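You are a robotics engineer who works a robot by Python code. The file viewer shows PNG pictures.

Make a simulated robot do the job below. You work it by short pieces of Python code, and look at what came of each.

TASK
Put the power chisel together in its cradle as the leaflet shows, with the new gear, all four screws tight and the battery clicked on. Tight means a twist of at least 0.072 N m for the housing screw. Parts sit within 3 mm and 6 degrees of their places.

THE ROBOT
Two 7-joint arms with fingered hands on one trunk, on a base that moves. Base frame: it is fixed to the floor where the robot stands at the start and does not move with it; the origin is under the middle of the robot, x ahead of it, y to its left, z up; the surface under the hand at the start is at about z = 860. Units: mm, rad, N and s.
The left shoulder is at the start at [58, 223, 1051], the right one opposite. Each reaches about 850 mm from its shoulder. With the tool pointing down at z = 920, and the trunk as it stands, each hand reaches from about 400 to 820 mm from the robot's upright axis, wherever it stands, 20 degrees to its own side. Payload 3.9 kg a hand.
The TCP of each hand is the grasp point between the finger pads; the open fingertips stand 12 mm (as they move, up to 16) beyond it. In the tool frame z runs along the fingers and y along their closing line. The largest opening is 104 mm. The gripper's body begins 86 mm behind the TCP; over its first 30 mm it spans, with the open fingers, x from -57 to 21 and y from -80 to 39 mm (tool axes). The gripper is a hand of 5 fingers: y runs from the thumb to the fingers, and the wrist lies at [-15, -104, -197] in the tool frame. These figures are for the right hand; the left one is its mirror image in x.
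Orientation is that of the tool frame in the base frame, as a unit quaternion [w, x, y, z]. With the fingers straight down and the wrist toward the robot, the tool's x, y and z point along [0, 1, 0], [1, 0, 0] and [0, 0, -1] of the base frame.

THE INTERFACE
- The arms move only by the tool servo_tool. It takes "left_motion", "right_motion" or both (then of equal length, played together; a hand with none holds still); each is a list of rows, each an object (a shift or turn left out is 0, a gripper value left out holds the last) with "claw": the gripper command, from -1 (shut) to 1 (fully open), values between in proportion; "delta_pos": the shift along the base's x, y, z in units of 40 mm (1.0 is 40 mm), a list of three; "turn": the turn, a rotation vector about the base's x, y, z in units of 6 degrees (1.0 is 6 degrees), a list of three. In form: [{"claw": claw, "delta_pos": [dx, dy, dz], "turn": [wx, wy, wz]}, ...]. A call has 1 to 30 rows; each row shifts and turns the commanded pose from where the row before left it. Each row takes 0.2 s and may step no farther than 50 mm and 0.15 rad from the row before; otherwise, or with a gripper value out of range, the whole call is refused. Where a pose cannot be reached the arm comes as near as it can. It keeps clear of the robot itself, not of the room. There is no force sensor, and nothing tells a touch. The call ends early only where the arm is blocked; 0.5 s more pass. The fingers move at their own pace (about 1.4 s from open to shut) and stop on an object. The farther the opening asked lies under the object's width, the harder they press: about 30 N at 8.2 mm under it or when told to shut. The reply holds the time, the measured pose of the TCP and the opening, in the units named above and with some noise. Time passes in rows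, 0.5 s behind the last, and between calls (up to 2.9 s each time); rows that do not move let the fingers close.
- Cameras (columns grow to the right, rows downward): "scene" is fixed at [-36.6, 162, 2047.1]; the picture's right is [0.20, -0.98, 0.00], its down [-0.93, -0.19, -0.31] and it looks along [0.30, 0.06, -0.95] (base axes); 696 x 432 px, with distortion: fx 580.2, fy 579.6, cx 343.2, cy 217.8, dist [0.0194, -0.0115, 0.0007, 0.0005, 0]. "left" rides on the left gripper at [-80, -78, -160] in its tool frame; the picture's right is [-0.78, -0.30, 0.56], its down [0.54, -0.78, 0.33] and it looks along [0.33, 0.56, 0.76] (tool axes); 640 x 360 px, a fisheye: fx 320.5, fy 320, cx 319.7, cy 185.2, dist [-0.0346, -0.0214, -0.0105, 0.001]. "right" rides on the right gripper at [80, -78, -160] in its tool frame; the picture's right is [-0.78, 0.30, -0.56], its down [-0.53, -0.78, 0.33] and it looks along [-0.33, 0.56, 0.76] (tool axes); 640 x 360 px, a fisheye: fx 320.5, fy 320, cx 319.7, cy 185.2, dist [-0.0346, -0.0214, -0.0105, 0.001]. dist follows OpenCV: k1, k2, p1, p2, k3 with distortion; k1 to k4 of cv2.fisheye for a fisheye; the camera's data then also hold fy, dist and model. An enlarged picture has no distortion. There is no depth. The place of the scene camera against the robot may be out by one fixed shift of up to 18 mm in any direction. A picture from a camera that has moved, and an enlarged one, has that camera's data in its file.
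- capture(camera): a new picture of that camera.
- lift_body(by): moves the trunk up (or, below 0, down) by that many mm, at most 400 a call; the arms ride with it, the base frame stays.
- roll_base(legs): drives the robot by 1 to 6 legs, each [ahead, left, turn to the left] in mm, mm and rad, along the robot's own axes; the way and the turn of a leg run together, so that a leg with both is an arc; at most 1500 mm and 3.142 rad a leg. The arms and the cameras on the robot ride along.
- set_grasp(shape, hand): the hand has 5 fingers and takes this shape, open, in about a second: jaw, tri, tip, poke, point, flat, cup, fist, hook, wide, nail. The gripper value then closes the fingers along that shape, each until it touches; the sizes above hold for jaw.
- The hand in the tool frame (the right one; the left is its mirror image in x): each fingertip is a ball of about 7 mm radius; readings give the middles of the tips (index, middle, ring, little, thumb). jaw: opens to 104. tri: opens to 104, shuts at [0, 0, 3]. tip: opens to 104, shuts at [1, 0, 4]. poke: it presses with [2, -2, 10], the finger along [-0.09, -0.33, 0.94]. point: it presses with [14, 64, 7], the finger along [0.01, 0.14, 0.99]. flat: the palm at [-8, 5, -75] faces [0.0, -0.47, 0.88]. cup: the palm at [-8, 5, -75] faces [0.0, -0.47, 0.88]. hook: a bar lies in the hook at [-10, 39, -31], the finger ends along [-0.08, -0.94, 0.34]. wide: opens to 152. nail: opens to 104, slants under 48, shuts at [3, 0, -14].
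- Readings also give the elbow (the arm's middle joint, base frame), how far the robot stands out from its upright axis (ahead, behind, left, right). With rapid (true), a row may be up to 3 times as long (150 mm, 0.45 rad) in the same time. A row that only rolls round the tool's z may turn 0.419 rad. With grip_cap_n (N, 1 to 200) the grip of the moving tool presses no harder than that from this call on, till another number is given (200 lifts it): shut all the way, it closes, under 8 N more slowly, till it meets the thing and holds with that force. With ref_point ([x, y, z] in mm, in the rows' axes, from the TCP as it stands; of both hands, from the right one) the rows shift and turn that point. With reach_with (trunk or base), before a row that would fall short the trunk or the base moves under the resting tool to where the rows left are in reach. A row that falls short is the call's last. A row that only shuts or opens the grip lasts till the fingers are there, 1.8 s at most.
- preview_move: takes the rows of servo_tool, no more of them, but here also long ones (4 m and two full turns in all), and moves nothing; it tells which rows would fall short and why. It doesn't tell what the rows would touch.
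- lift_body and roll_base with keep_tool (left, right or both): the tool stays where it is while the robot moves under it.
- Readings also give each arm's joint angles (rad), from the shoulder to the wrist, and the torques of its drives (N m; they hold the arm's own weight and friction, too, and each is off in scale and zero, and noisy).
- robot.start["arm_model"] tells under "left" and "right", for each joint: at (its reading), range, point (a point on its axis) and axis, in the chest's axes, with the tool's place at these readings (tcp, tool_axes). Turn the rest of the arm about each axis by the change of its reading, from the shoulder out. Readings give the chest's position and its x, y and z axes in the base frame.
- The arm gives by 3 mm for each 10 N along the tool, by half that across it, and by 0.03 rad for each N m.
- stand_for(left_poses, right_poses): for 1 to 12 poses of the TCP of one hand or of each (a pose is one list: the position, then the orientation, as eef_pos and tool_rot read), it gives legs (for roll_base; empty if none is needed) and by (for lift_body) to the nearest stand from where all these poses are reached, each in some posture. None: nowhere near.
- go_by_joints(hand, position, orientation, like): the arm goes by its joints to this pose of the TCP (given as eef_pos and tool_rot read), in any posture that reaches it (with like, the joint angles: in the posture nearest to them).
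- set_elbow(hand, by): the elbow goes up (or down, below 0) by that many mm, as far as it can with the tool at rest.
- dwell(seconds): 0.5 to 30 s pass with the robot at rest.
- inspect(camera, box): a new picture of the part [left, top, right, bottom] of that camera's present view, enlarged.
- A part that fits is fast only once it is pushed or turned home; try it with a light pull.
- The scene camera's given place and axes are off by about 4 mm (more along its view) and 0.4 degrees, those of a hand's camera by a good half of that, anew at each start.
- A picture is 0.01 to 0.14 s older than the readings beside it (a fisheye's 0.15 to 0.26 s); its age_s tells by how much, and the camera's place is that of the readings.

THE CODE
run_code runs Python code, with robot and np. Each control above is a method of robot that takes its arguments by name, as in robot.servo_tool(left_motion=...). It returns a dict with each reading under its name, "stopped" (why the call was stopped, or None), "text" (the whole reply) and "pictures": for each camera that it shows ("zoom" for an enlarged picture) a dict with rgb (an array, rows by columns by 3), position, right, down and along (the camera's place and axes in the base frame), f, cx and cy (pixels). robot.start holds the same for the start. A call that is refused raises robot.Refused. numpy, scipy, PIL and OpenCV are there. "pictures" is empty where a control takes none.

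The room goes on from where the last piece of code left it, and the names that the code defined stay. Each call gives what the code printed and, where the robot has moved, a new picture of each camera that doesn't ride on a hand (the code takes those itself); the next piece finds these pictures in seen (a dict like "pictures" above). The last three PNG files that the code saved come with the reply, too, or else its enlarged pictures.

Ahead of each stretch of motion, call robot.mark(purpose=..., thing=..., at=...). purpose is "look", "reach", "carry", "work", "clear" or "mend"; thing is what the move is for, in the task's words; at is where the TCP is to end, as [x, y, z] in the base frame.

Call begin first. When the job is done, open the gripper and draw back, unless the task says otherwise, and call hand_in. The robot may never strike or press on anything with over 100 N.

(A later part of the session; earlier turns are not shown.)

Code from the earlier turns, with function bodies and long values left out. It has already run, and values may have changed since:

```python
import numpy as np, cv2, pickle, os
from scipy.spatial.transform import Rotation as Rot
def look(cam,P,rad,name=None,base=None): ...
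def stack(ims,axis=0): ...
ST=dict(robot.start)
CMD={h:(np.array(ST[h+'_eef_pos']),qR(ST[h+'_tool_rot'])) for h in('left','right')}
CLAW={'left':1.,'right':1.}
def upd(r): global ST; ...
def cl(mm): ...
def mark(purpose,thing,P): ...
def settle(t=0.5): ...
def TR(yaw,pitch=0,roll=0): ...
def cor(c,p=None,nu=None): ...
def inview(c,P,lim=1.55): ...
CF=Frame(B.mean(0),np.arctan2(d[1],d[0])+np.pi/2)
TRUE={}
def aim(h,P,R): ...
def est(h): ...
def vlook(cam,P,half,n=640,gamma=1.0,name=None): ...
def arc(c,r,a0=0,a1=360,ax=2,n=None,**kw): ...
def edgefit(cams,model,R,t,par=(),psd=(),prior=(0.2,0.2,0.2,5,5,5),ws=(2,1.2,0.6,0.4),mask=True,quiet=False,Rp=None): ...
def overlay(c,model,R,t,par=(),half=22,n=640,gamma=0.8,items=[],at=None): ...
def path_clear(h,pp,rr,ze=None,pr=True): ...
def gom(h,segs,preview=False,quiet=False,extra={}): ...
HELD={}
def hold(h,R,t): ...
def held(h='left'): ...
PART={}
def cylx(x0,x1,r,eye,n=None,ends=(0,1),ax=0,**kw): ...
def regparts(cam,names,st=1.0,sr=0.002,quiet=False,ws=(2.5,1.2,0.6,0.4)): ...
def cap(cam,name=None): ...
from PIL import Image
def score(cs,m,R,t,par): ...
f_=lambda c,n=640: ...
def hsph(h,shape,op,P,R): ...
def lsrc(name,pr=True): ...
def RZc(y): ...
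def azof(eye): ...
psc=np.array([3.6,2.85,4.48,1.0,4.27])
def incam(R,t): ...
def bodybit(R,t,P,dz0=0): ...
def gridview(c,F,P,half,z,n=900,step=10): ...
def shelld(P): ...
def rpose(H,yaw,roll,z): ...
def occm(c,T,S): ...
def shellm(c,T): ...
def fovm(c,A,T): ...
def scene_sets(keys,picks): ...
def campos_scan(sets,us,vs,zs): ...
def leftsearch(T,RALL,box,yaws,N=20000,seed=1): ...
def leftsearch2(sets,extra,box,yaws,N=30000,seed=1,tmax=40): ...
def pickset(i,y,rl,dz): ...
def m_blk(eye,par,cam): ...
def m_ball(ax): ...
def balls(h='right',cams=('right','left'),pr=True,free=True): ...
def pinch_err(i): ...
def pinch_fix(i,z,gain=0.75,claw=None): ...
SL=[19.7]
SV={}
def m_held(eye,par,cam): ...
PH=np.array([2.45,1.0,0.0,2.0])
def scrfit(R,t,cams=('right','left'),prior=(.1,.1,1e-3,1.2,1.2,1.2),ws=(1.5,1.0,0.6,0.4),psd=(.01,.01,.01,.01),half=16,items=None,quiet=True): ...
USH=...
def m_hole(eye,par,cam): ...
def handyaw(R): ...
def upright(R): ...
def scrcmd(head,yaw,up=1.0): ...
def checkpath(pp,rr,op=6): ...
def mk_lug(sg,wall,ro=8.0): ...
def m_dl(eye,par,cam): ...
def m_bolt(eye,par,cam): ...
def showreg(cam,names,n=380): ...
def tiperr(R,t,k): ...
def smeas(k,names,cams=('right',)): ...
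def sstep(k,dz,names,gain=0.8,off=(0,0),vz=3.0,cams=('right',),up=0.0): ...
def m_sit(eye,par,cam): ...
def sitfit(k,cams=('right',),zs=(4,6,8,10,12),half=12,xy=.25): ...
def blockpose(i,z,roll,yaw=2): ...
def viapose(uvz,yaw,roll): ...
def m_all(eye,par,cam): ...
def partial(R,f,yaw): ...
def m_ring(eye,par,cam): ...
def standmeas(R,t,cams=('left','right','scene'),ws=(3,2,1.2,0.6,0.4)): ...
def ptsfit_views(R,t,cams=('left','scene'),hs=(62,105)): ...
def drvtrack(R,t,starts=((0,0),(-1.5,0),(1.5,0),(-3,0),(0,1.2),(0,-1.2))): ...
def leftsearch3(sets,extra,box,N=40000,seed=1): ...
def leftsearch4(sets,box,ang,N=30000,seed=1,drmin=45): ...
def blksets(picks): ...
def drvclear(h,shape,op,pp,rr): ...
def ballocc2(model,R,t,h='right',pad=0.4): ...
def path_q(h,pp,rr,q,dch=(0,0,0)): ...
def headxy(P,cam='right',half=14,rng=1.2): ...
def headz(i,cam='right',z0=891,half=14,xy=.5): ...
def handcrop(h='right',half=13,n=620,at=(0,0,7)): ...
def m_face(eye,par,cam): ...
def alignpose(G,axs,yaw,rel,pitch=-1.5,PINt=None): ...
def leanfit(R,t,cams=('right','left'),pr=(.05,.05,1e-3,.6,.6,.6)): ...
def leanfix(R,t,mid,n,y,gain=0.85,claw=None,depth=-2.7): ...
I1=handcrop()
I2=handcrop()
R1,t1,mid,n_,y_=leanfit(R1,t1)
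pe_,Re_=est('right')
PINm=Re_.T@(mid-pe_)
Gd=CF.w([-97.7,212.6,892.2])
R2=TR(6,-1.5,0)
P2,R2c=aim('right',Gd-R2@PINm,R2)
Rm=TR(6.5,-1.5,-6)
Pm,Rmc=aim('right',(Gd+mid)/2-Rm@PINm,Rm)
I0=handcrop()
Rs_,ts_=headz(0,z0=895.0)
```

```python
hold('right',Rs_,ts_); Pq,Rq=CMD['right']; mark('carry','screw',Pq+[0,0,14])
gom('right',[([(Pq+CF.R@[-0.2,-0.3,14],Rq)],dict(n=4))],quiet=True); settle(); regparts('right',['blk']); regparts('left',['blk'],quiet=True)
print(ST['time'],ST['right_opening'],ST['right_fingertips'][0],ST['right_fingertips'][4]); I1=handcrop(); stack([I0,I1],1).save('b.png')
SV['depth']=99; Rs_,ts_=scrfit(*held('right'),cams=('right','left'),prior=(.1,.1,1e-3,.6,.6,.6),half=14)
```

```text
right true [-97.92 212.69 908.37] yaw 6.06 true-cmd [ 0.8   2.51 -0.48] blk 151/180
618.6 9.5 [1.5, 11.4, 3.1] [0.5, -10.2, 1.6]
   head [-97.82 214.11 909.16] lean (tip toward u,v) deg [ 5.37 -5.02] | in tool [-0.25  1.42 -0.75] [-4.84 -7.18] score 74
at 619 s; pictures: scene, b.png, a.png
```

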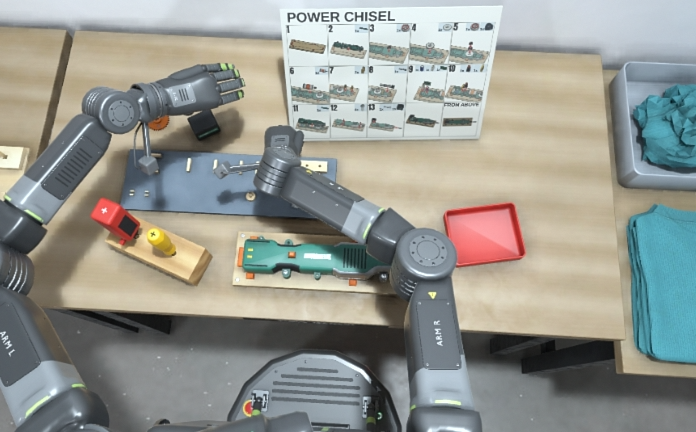

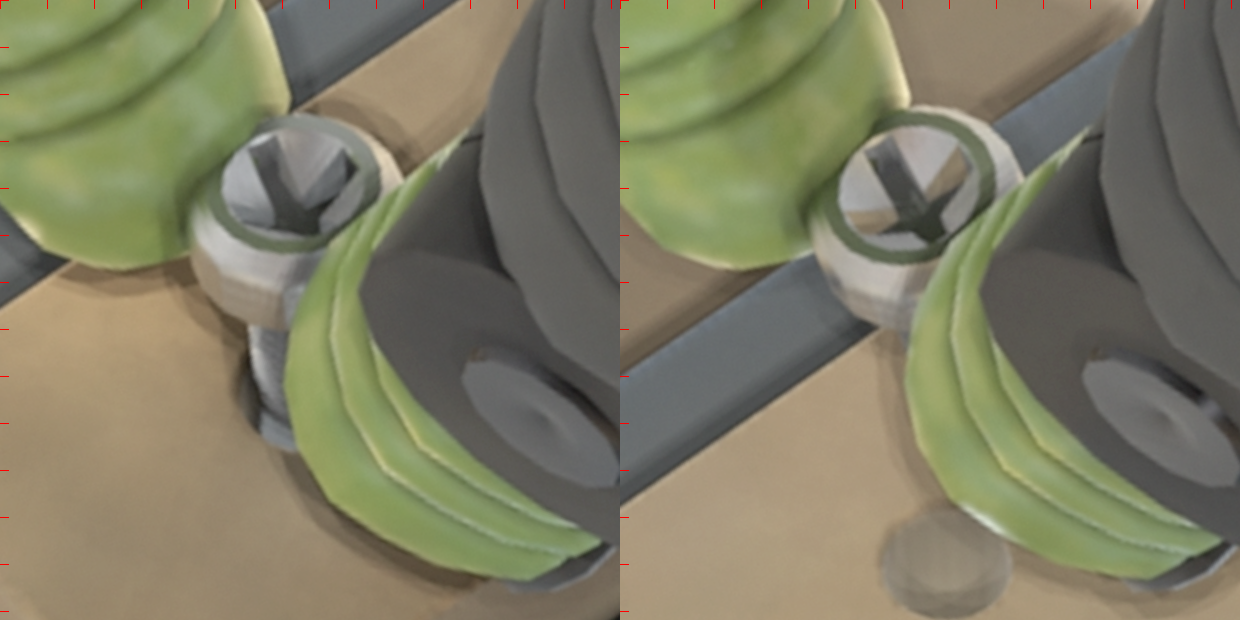

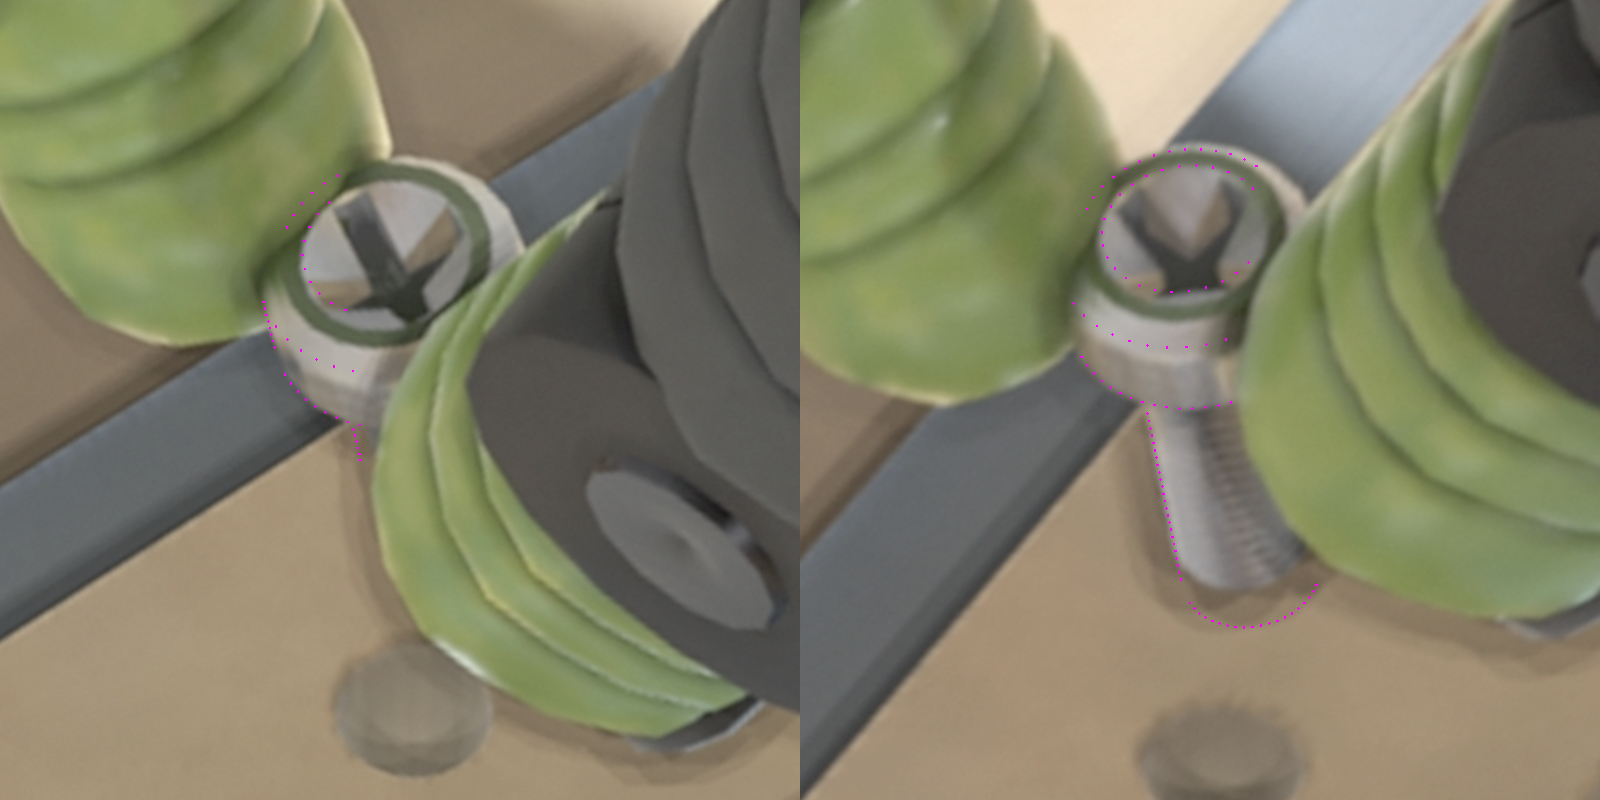

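```python
def m_held2(eye,par,cam):
    ro,ri,rh,z1,z2=psc; a_=azof(eye); steep=np.degrees(np.arctan2(np.hypot(*eye[:2]),eye[2])); hid=z2+1+2.5/np.tan(np.radians(max(steep,8))); L=min(SL[0],SV.get('depth',99))
    E=[arc([0,0,0],ri,n=48,wt=0.7,w=0.6),arc([0,0,0],ro,n=48,wt=0.7,w=0.6),arc([0,0,-z2],rh,a_-75,a_+75,n=26),arc([0,0,-z1],rh,a_-70,a_+70,n=20,wt=0.4,w=0.5),arc([0,0,-z1],rh,a_+100,a_+130,n=6,wt=0.4,w=0.5),arc([0,0,-z1],rh,a_+230,a_+260,n=6,wt=0.4,w=0.5)]+cylx(-z2-0.6,-z1+0.6,rh,eye,ax=2,ends=(),n=8)
    if L-hid>2: E+=cylx(-L+par[1]-0.5,-hid+0.9,par[0],eye,ax=2,ends=(),n=24)
    if L>=SL[0]: E+=[arc([0,0,-L+par[2]],par[3],a_-70,a_+70,n=20)]
    return E
def scrfit2(R,t,cams=('right','left'),leans=((0,0),),sp=0.6,half=14,pr=True):
    C=t+R@[0,0,-8]; cs=[cor(look(c,C,half*1.2)) for c in cams]; best=None; pe_,Re_=est('right'); Gp=t-3*R[:,2]
    for a_,b_ in leans:
        R0_=Rot.from_rotvec(np.radians(a_)*Re_[:,1]+np.radians(b_)*Re_[:,0]).as_matrix()@R; t0_=Gp+3*R0_[:,2]; m=ballocc2(m_held2,R0_,t0_,pad=0.0)
        Ra,ta,pa=edgefit(cs,m,R0_,t0_,PH,psd=[.01]*4,prior=(.1,.1,1e-3,sp,sp,sp),ws=(1.2,0.8,0.5,0.35),quiet=True); sc=score(cs,m,Ra,ta,pa)
        if best is None or sc>best[0]: best=(sc,Ra,ta,m)
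    sc,Ra,ta,m=best
    if pr: print('   t %.1f head'%ST['time'],CF.l(ta),'lean (tip toward u,v)',np.degrees(-(CF.R.T@Ra[:,2])[:2]),'| in tool',Re_.T@(ta-pe_),np.degrees(-Re_.T@Ra[:,2])[:2],'tip in tool',Re_.T@(ta-20.3*Ra[:,2]-pe_),'score %.0f'%sc)
    stack([overlay(c,m,Ra,ta,PH,half=half,n=min(800,1900//len(cs)),at=C,gamma=0.75) for c in cs],1).save('a.png'); return Ra,ta
Rs_,ts_=scrfit2(Rs_,ts_,leans=[(a_,b_) for a_ in(-10,-5,5) for b_ in(-4,0,4)]); Image.open('a.png').save('b.png')
settle(1.5); regparts('right',['blk'],quiet=True); regparts('left',['blk'],quiet=True); Rs_,ts_=scrfit2(Rs_,ts_,leans=[(0,0),(-3,0),(3,0)]); Rr_,tr_=scrfit2(Rs_,ts_,cams=('right',),sp=0.3); hold('right',Rs_,ts_); I2=handcrop(); stack([I1,I2],1).save('c.png')
```

```text
t 618.6 head [-97.94 214.05 908.98] lean (tip toward u,v) [10.27 -0.69] | in tool [-0.12  1.37 -0.57] [-10.17  -3.37] tip in tool [-3.73  0.17 19.37] score 145
   t 620.1 head [-97.95 213.96 908.94] lean (tip toward u,v) [10.25 -0.77] | in tool [-0.09  1.34 -0.61] [-10.14  -3.46] tip in tool [-3.68  0.12 19.33] score 132
   t 620.1 head [-97.99 213.98 908.93] lean (tip toward u,v) [11.71 -0.94] | in tool [-0.05  1.36 -0.6 ] [-11.57  -3.77] tip in tool [-4.15  0.03 19.24] score 36
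at 620 s; pictures: scene, b.png, a.png, c.png
```

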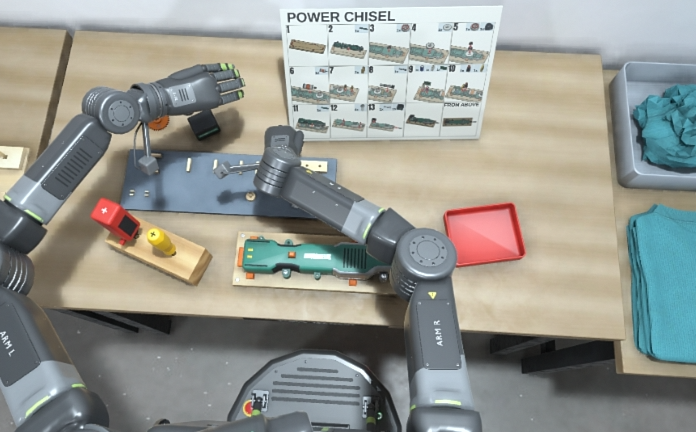

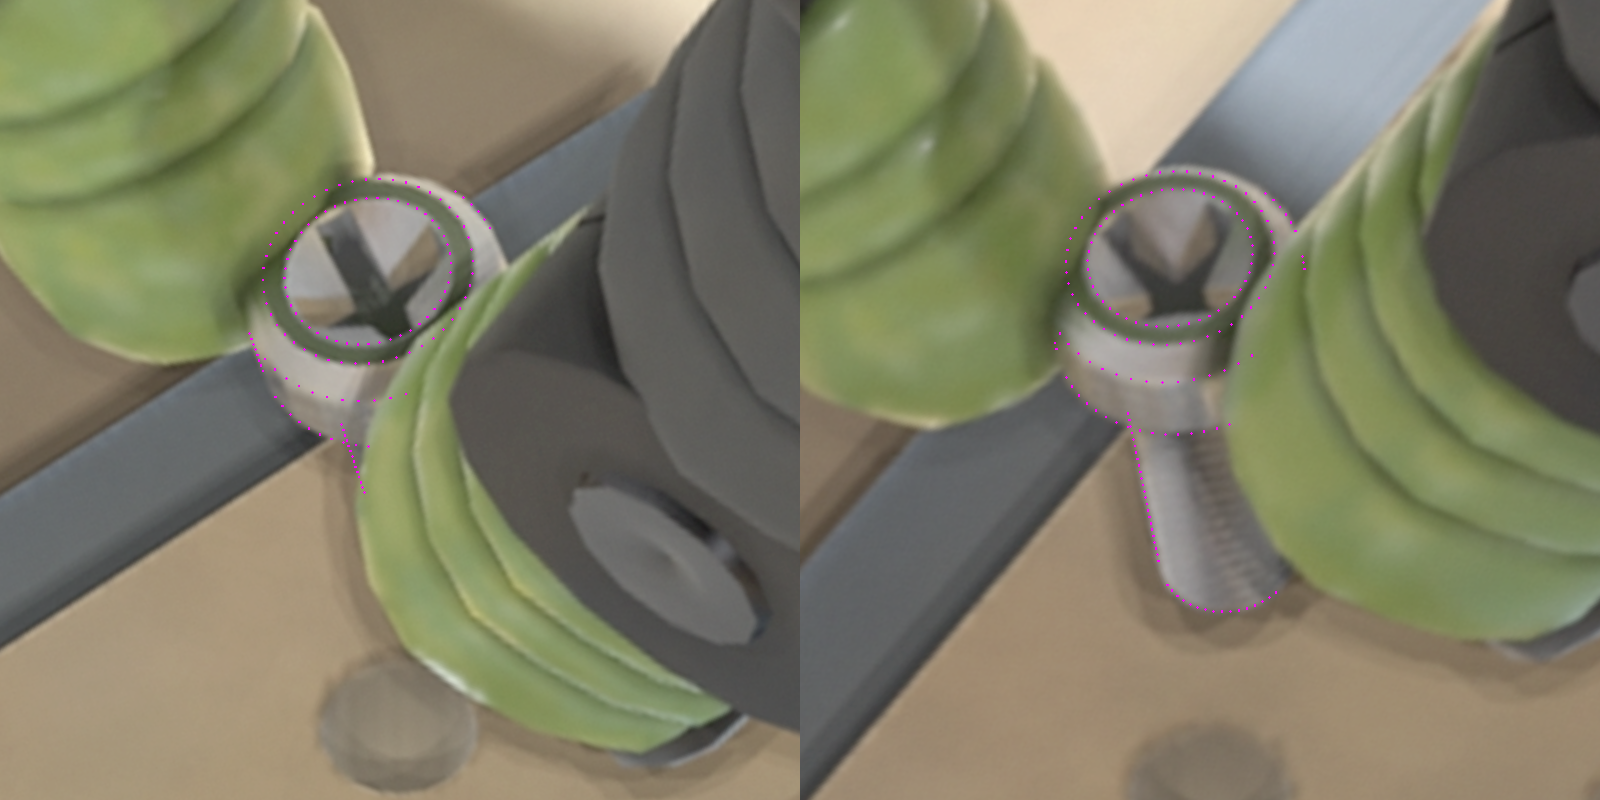

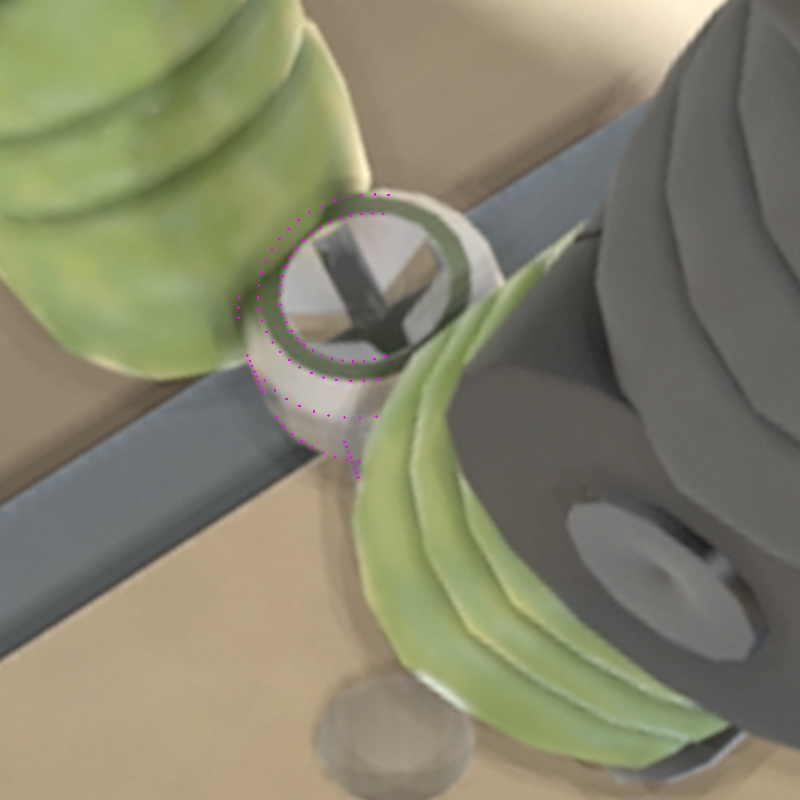

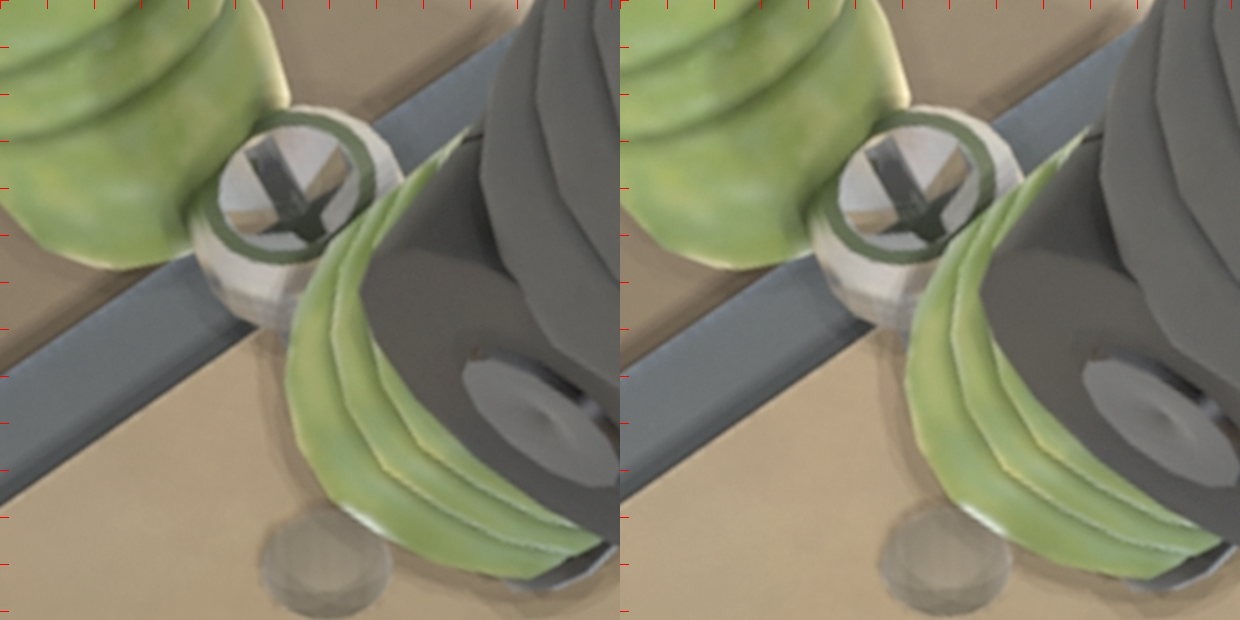

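```python
REF=I2; INH=HELD['right']
segs=[([scrcmd(CF.w([-70,190,935]),16,0.4),scrcmd(CF.w([40,112,958]),52,0.8),scrcmd(CF.w([122,42,955]),81,1),scrcmd(USH['nf']+CF.R@[0,1.5,41],86,1),scrcmd(USH['nf']+CF.R@[0,0.3,26.0],86,1)],dict(vmax=26))]
pr_,rr_=gom('right',segs,preview=True); oc_=path_clear('right',pr_,rr_,pr=False); checkpath(pr_,rr_,7); print(oc_[:,1].round(2),oc_[:,0].round(0))
for yw in(82,84,86,88,90):
    out=[]
    for h_ in(21,16,12):
        P_,R_=scrcmd(USH['nf']+[0,0,h_],yw,1); d_,dR_=TRUE['right']; S=hsph('right','tip',6.5,P_+d_,dR_@R_); out.append((shelld(S[:,:3])-S[:,3]).min())
    print(yw,np.round(out,1))
```

```text
15 rows: every row is in reach
shell [135. 140. 140. 133. 121. 110.  96.  81.  68.  56.  44.  34.  26.  16.   3.  -1.]
[0.4  0.46 0.57 0.68 0.77 0.86 0.91 0.88 0.86 0.85 0.85 0.85 0.85 0.85 0.87 0.88] [ 40.  49.  67.  83.  98. 113. 128. 143. 157. 172. 188. 204. 220. 234. 232. 228.]
82 [-0.3 -0.3 -0.3]
84 [0.1 0.1 0.1]
86 [0.4 0.4 0.4]
88 [0. 0. 0.]
90 [-0.3 -0.3 -0.3]
at 620 s; pictures: scene
```

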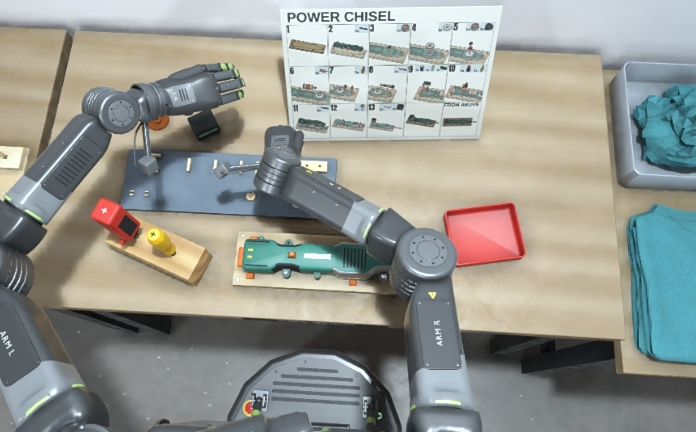

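```python
TRUE['right']=(CF.R@np.array([0.3,0.5,0.0]),TRUE['right'][1])
segs=[([scrcmd(CF.w([-70,190,935]),16,0.4),scrcmd(CF.w([40,112,958]),52,0.8),scrcmd(CF.w([122,42,957]),81,1),scrcmd(USH['nf']+CF.R@[0,2,44],86,1),scrcmd(USH['nf']+CF.R@[0,1.2,29.5],86,1)],dict(vmax=26))]
mark('carry','screw',segs[0][0][-1][0])
gom('right',segs,quiet=True); settle()
base=cap('right'); NMall=['blk','Lhn','Lnn','Lhf','Lnf','Ldn','Ldf','boltFL','boltFR','boltBL','boltBR']; print([k for k in NMall if inview(cor(base),PART[k][1],1.9)],ST['right_opening'],ST['right_fingertips'][0],ST['right_fingertips'][4])
f_(base,900).save('a.png'); stack([REF,handcrop(),Image.fromarray(vlook('scene',USH['nf']+[0,0,15],30,n=620)['rgb'])],1).save('b.png')
```

```text
['blk', 'Lhn', 'Lnn', 'Lhf', 'Lnf', 'Ldn', 'Ldf', 'boltFL', 'boltFR', 'boltBL', 'boltBR'] 9.5 [1.5, 11.4, 3.1] [0.5, -10.2, 1.6]
at 624 s; pictures: scene, a.png, b.png
```

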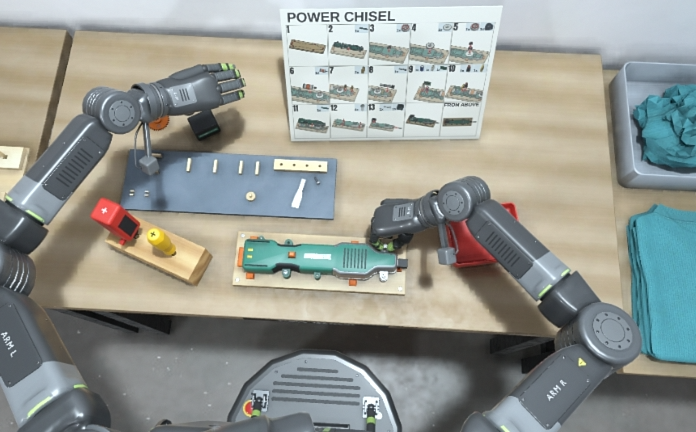

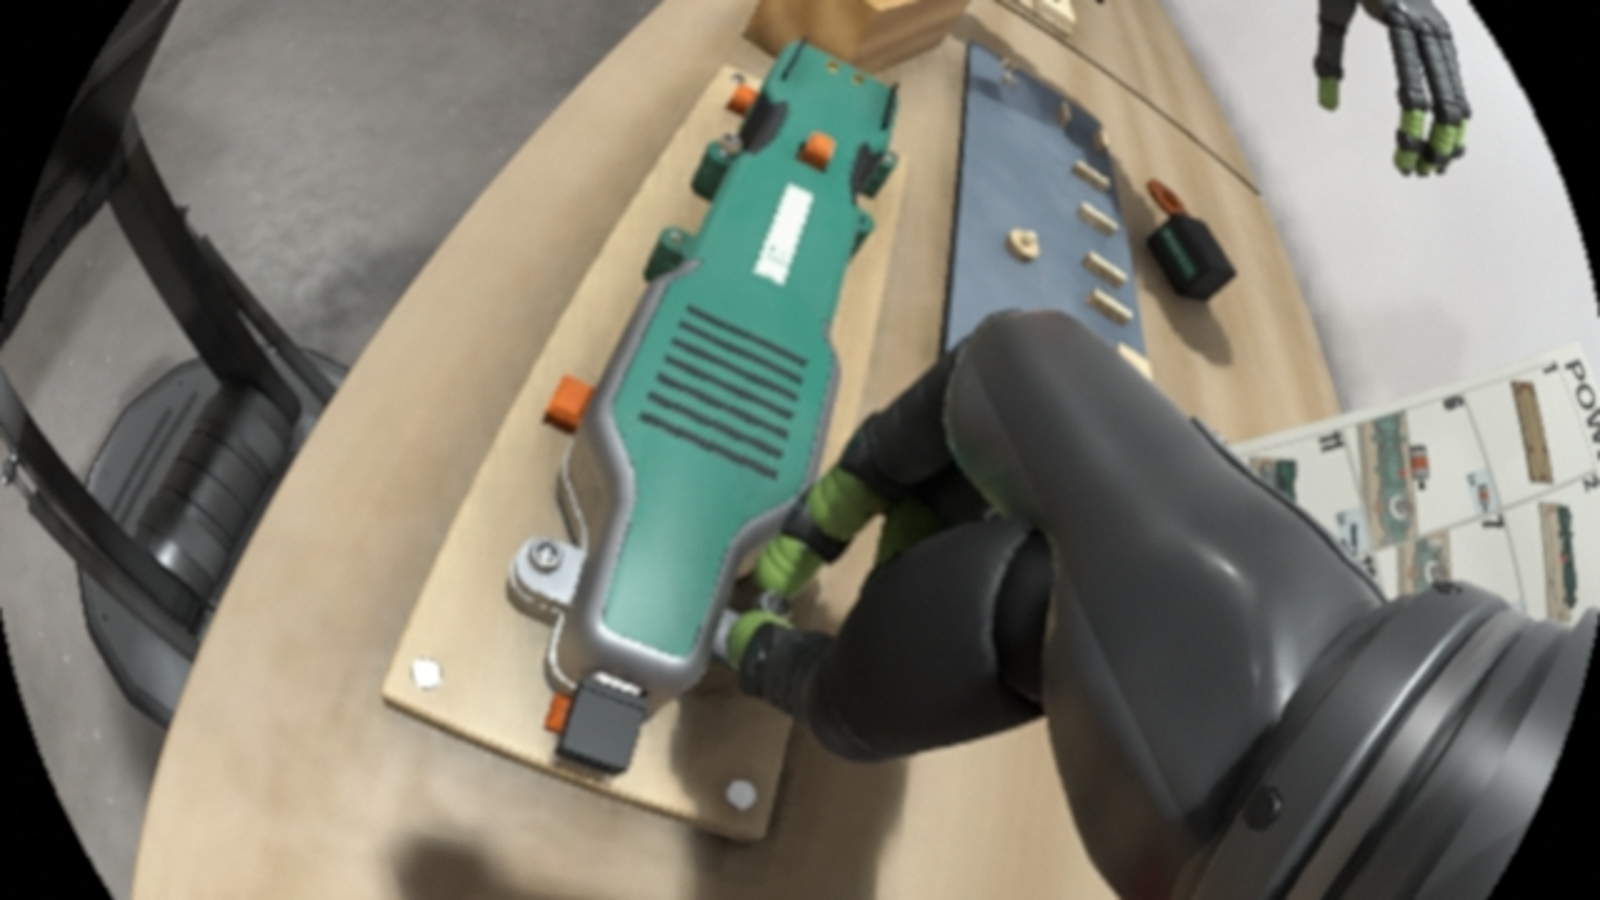

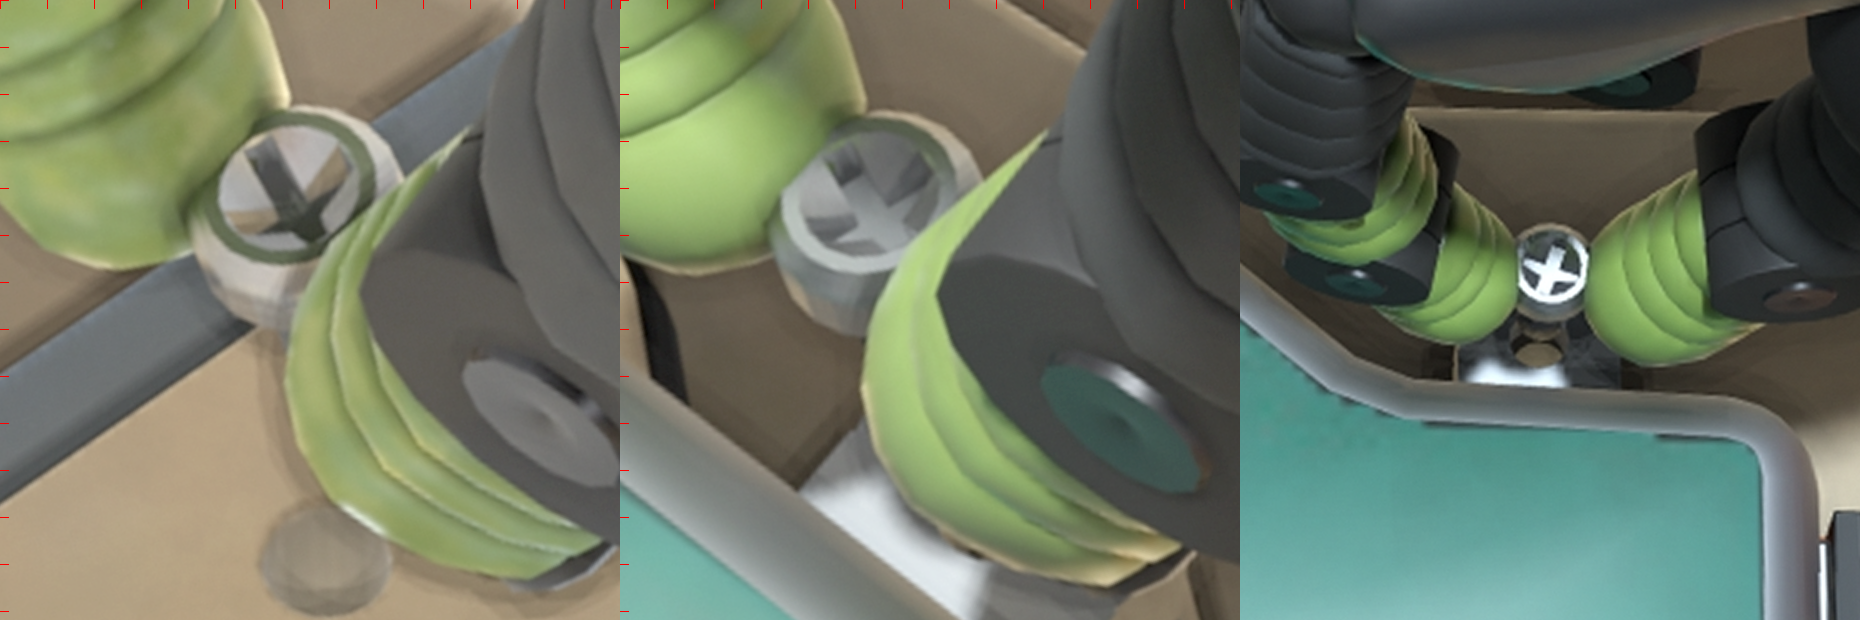

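```python
NF=['Lnn','Ldn','Lhn','boltFR','boltBR']
regparts('right',NF); showreg('right',NF,380); Image.open('a.png').save('c.png'); _=lsrc('reg'); _=lsrc('m_hole')
Rs_,ts_=held('right'); tiperr(Rs_,ts_,'nf')
Rr_,tr_=scrfit2(Rs_,ts_,cams=('right',),sp=0.3); tiperr(Rr_,tr_,'nf')
c=cor(look('scene',USH['nf']+[0,0,12],16)); I=overlay(c,lambda e,p,cm:m_held2(e,p,cm),Rs_,ts_,PH,half=13,n=800,at=USH['nf']+[0,0,14]); I2_=overlay(c,m_ring,CF.R,USH['nf'],[2.8],half=13,n=800,at=USH['nf']+[0,0,14]); stack([I,I2_],1).save('b.png')
```

```text
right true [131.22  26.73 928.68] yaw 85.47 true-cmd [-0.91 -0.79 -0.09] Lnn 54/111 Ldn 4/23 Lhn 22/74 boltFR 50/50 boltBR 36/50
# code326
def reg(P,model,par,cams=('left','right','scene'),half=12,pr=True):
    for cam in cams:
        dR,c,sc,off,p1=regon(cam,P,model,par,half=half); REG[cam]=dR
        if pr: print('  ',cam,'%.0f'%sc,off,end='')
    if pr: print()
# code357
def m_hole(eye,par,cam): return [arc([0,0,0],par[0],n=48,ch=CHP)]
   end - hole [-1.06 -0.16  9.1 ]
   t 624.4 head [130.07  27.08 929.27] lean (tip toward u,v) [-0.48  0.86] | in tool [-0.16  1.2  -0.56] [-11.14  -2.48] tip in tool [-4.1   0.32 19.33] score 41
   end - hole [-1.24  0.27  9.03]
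at 624 s; pictures: c.png, a.png, b.png
```

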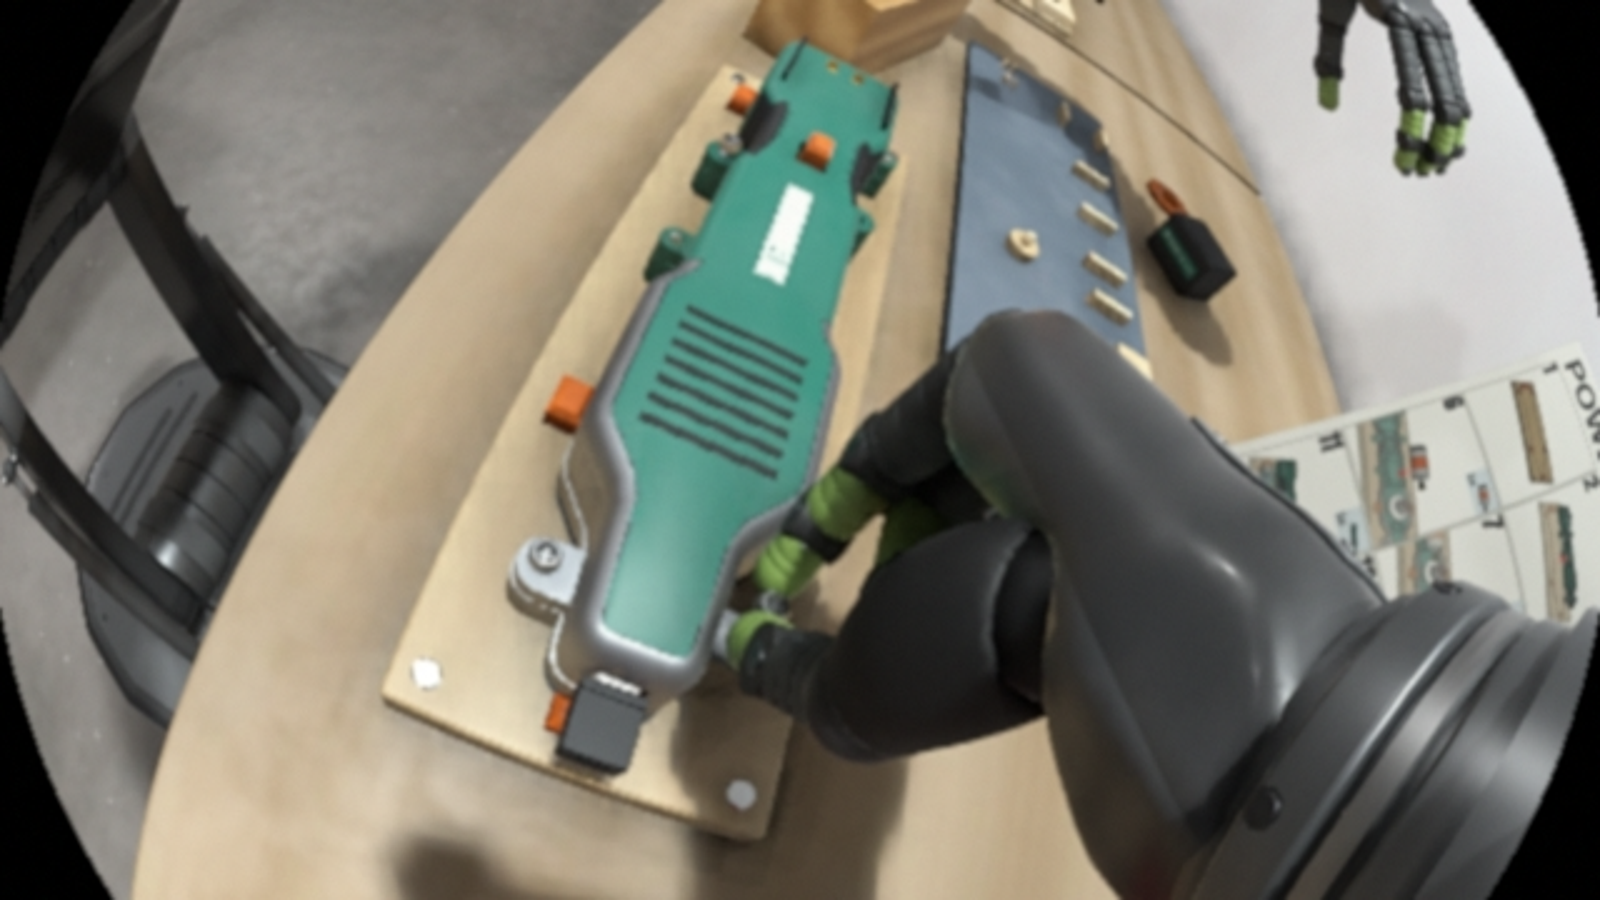

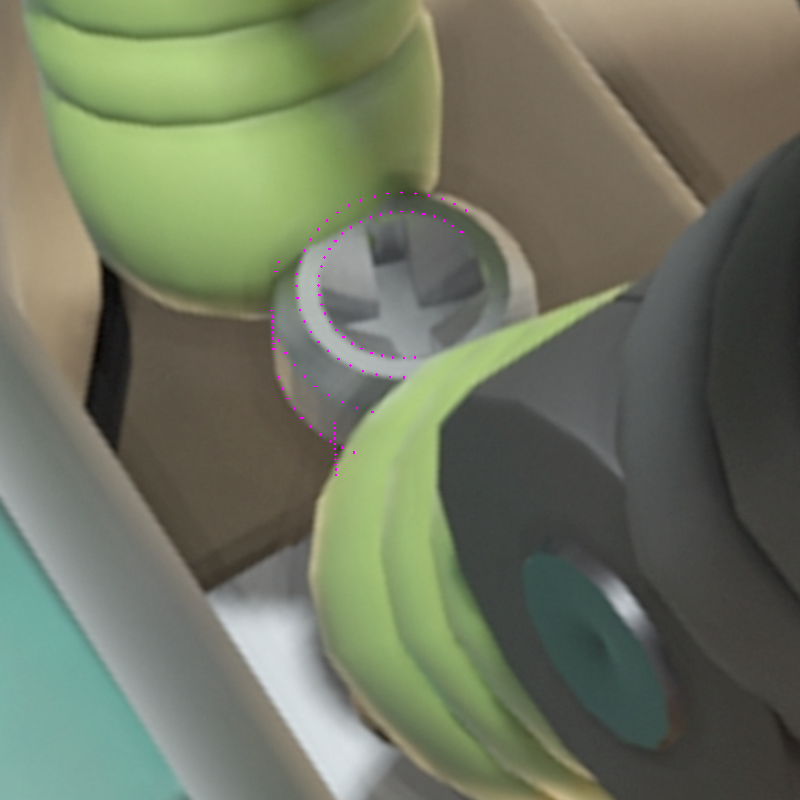

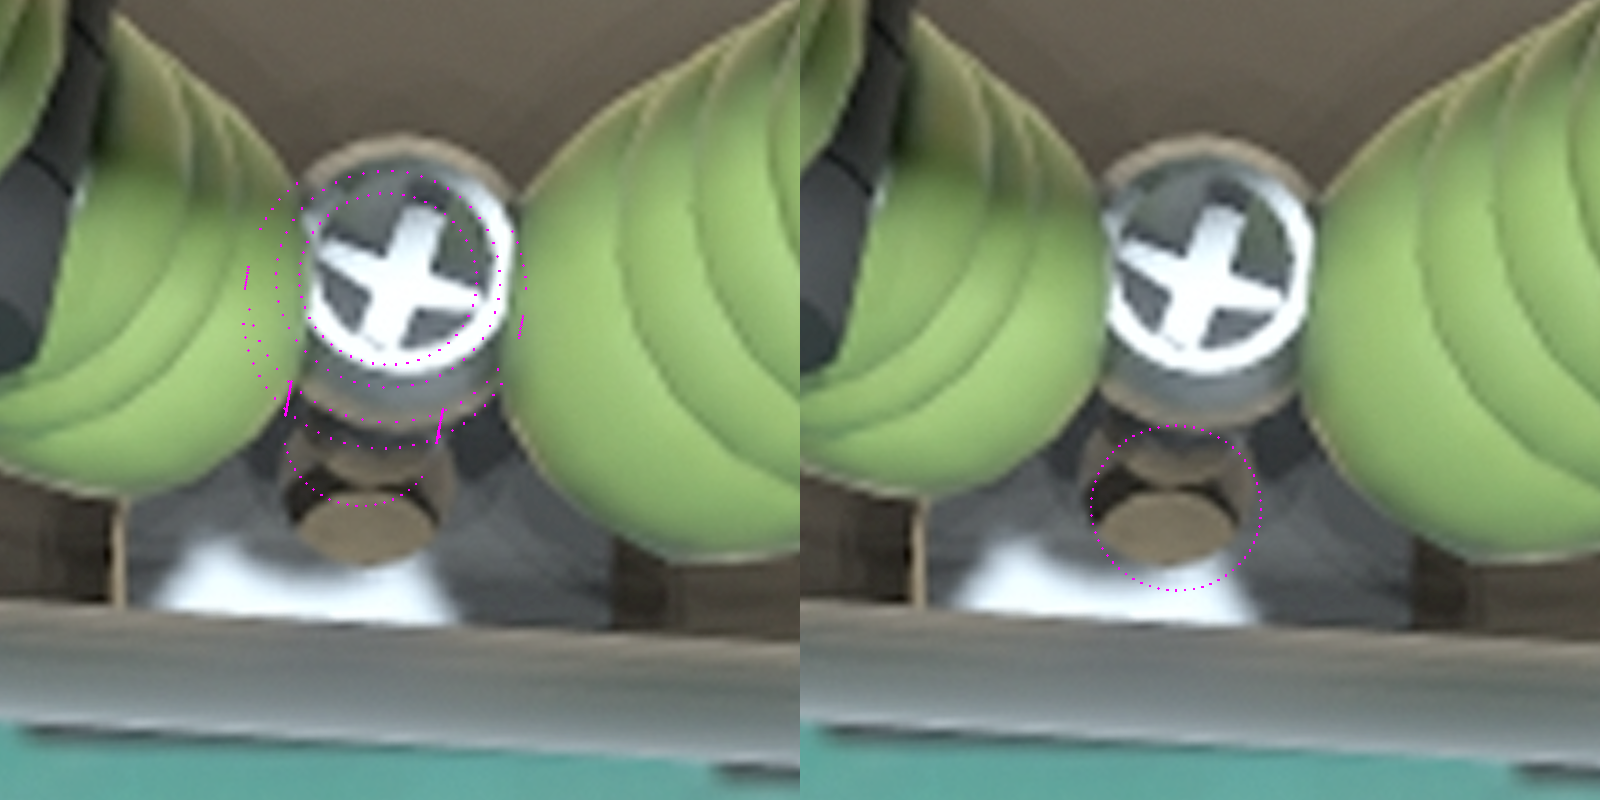

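```python
def m_rim(eye,par,cam): return [arc([0,0,0],par[0],-215,35,n=50)]
def scene_hole(k,off0,n=3):
    out=[]
    for j in range(n):
        c=cor(look('scene',USH[k]+[0,0,10],16)); R1,t1,p1=edgefit([c],m_rim,CF.R,USH[k]+CF.R@[off0[0],off0[1],0],[2.8],psd=[.05],prior=(1e-4,1e-4,1e-4,.6,.6,1e-3),ws=(0.6,0.4,0.3),quiet=True,mask=False); out.append(t1)
    t1=np.mean(out,0); print('   hole seen at',CF.R.T@(np.array(out)-USH[k]).T); return t1,overlay(c,m_rim,CF.R,t1,[2.8],half=13,n=800,at=USH[k]+[0,0,14])
def m_top(eye,par,cam):
    ro,ri,rh,z1,z2=psc; a_=azof(eye); E=[arc([0,0,0],ri,a_-70,a_+130,n=30,wt=0.5,w=0.5),arc([0,0,0],ro,a_-60,a_+60,n=20,wt=0.5,w=0.5),arc([0,0,-z2],rh,a_-35,a_+45,n=20),arc([0,0,-z1],rh,a_+145,a_+220,n=20)]
    if par[0]>0: E.append(arc([0,0,-20.3],2.0,a_-60,a_+60,n=20,wt=0.6))
    return E
def scene_scr(R,t,Happ,k,tip=1,n=3,d0=(0,0)):
    out=[]; sh=Happ-USH[k]
    for j in range(n):
        c=cor(look('scene',USH[k]+[0,0,10],16)); R1,t1,_=edgefit([c],m_top,R,t+sh+CF.R@[d0[0],d0[1],0],[tip],psd=[1e-3],prior=(.015,.015,1e-4,1,1,1e-3),ws=(1.0,0.6,0.35),quiet=True,mask=False); out.append(np.r_[CF.R.T@(t1-Happ),CF.R.T@(t1-20.3*R1[:,2]-Happ)])
    out=np.array(out); print('   scene: head - hole',out.mean(0)[:3],'tip - hole',out.mean(0)[3:],'sd',out.std(0).max().round(2)); return out.mean(0),overlay(c,m_top,R1,t1,[tip],half=13,n=800,at=USH[k]+[0,0,14])
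HAPP={}; HAPP['nf'],Ia=scene_hole('nf',(-0.3,0.9)); m_,Ib=scene_scr(Rs_,ts_,HAPP['nf'],'nf',d0=(0.8,-0.4)); stack([Ia,Ib],1).save('a.png'); _=lsrc('showreg')
```

```text
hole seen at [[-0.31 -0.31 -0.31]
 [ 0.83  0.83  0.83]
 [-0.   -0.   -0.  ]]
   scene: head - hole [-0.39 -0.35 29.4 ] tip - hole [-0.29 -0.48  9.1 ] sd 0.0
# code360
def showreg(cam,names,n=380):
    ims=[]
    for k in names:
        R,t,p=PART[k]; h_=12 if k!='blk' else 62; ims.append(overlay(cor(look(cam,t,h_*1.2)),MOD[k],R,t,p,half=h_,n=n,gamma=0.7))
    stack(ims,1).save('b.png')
at 624 s; pictures: a.png
```

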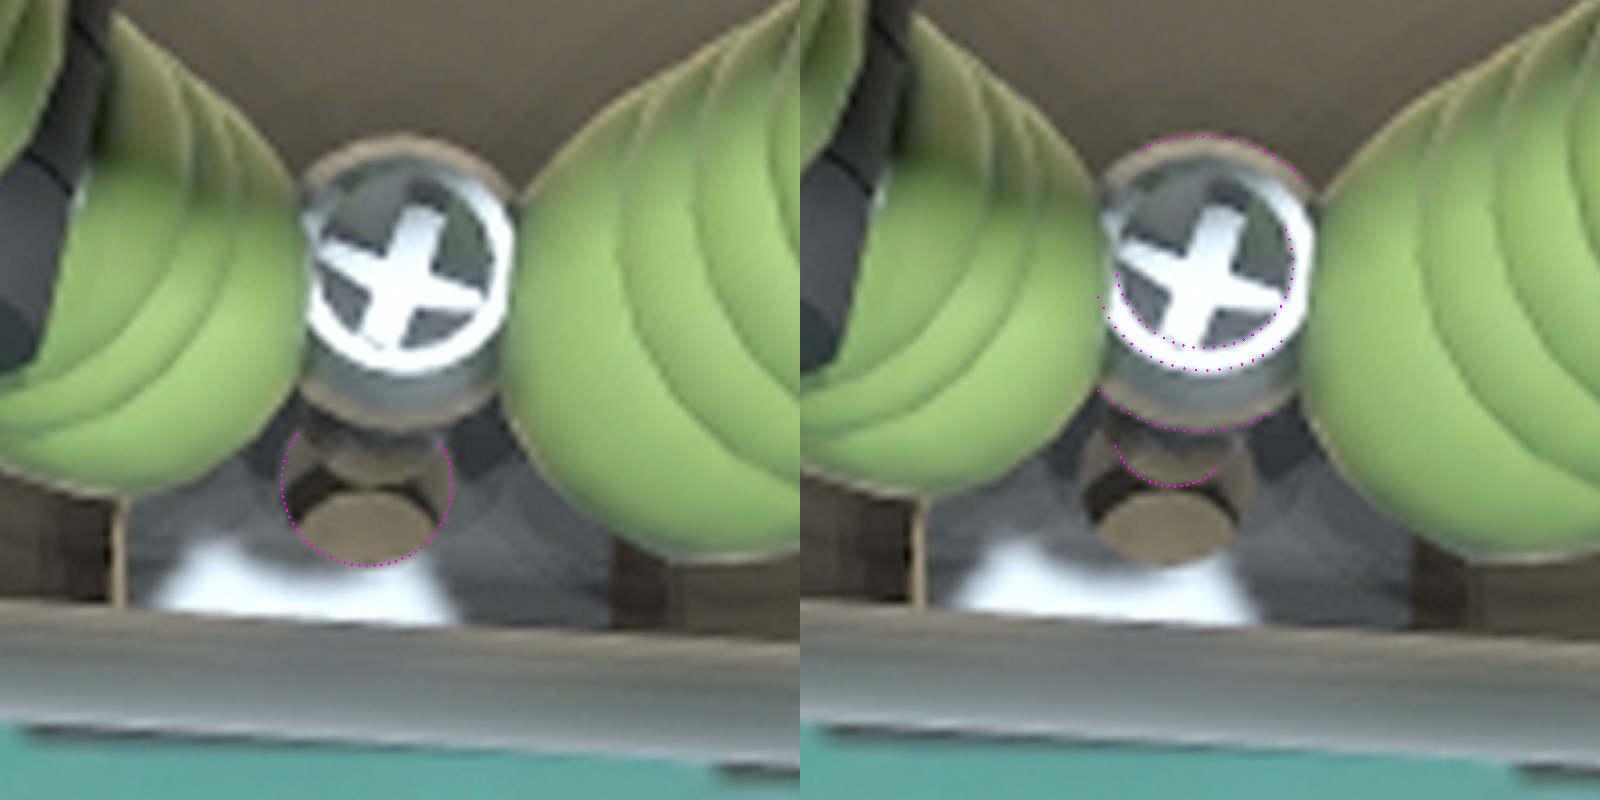

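```python
Pq,Rq=CMD['right']; e=CF.R@np.array([0.5,0.4,0])
gom('right',[([(Pq+e-[0,0,4.5],Rq)],dict(n=1)),([(Pq+e-[0,0,7.5],Rq)],dict(n=1))],quiet=True); settle()
regparts('right',NF); showreg('right',NF,380); Rs_,ts_=held('right'); tiperr(Rs_,ts_,'nf'); Rr_,tr_=scrfit2(Rs_,ts_,cams=('right',),sp=0.3)
m_,Ib=scene_scr(Rs_,ts_,HAPP['nf'],'nf',d0=(0.7,-0.3)); stack([Image.open('a.png'),Ib],1).save('a.png'); print(ST['right_fingertips'][0],ST['right_fingertips'][4])
```

```text
right true [133.09  26.82 922.06] yaw 85.52 true-cmd [ 0.47 -1.1   0.79] Lnn 49/116 Ldn 18/26 Lhn 64/104 boltFR 49/50 boltBR 42/50
   end - hole [ 0.68 -0.13  2.48]
   t 625.6 head [131.95  27.18 922.65] lean (tip toward u,v) [-4.71 -0.55] | in tool [-0.17  1.2  -0.56] [-9.64  1.26] tip in tool [-3.59  1.65 19.45] score 53
   scene: head - hole [ 0.82 -0.63 22.78] tip - hole [ 0.88 -0.8   2.48] sd 0.0
[1.5, 11.4, 3.1] [0.5, -10.2, 1.6]
at 626 s; pictures: scene, b.png, a.png
```

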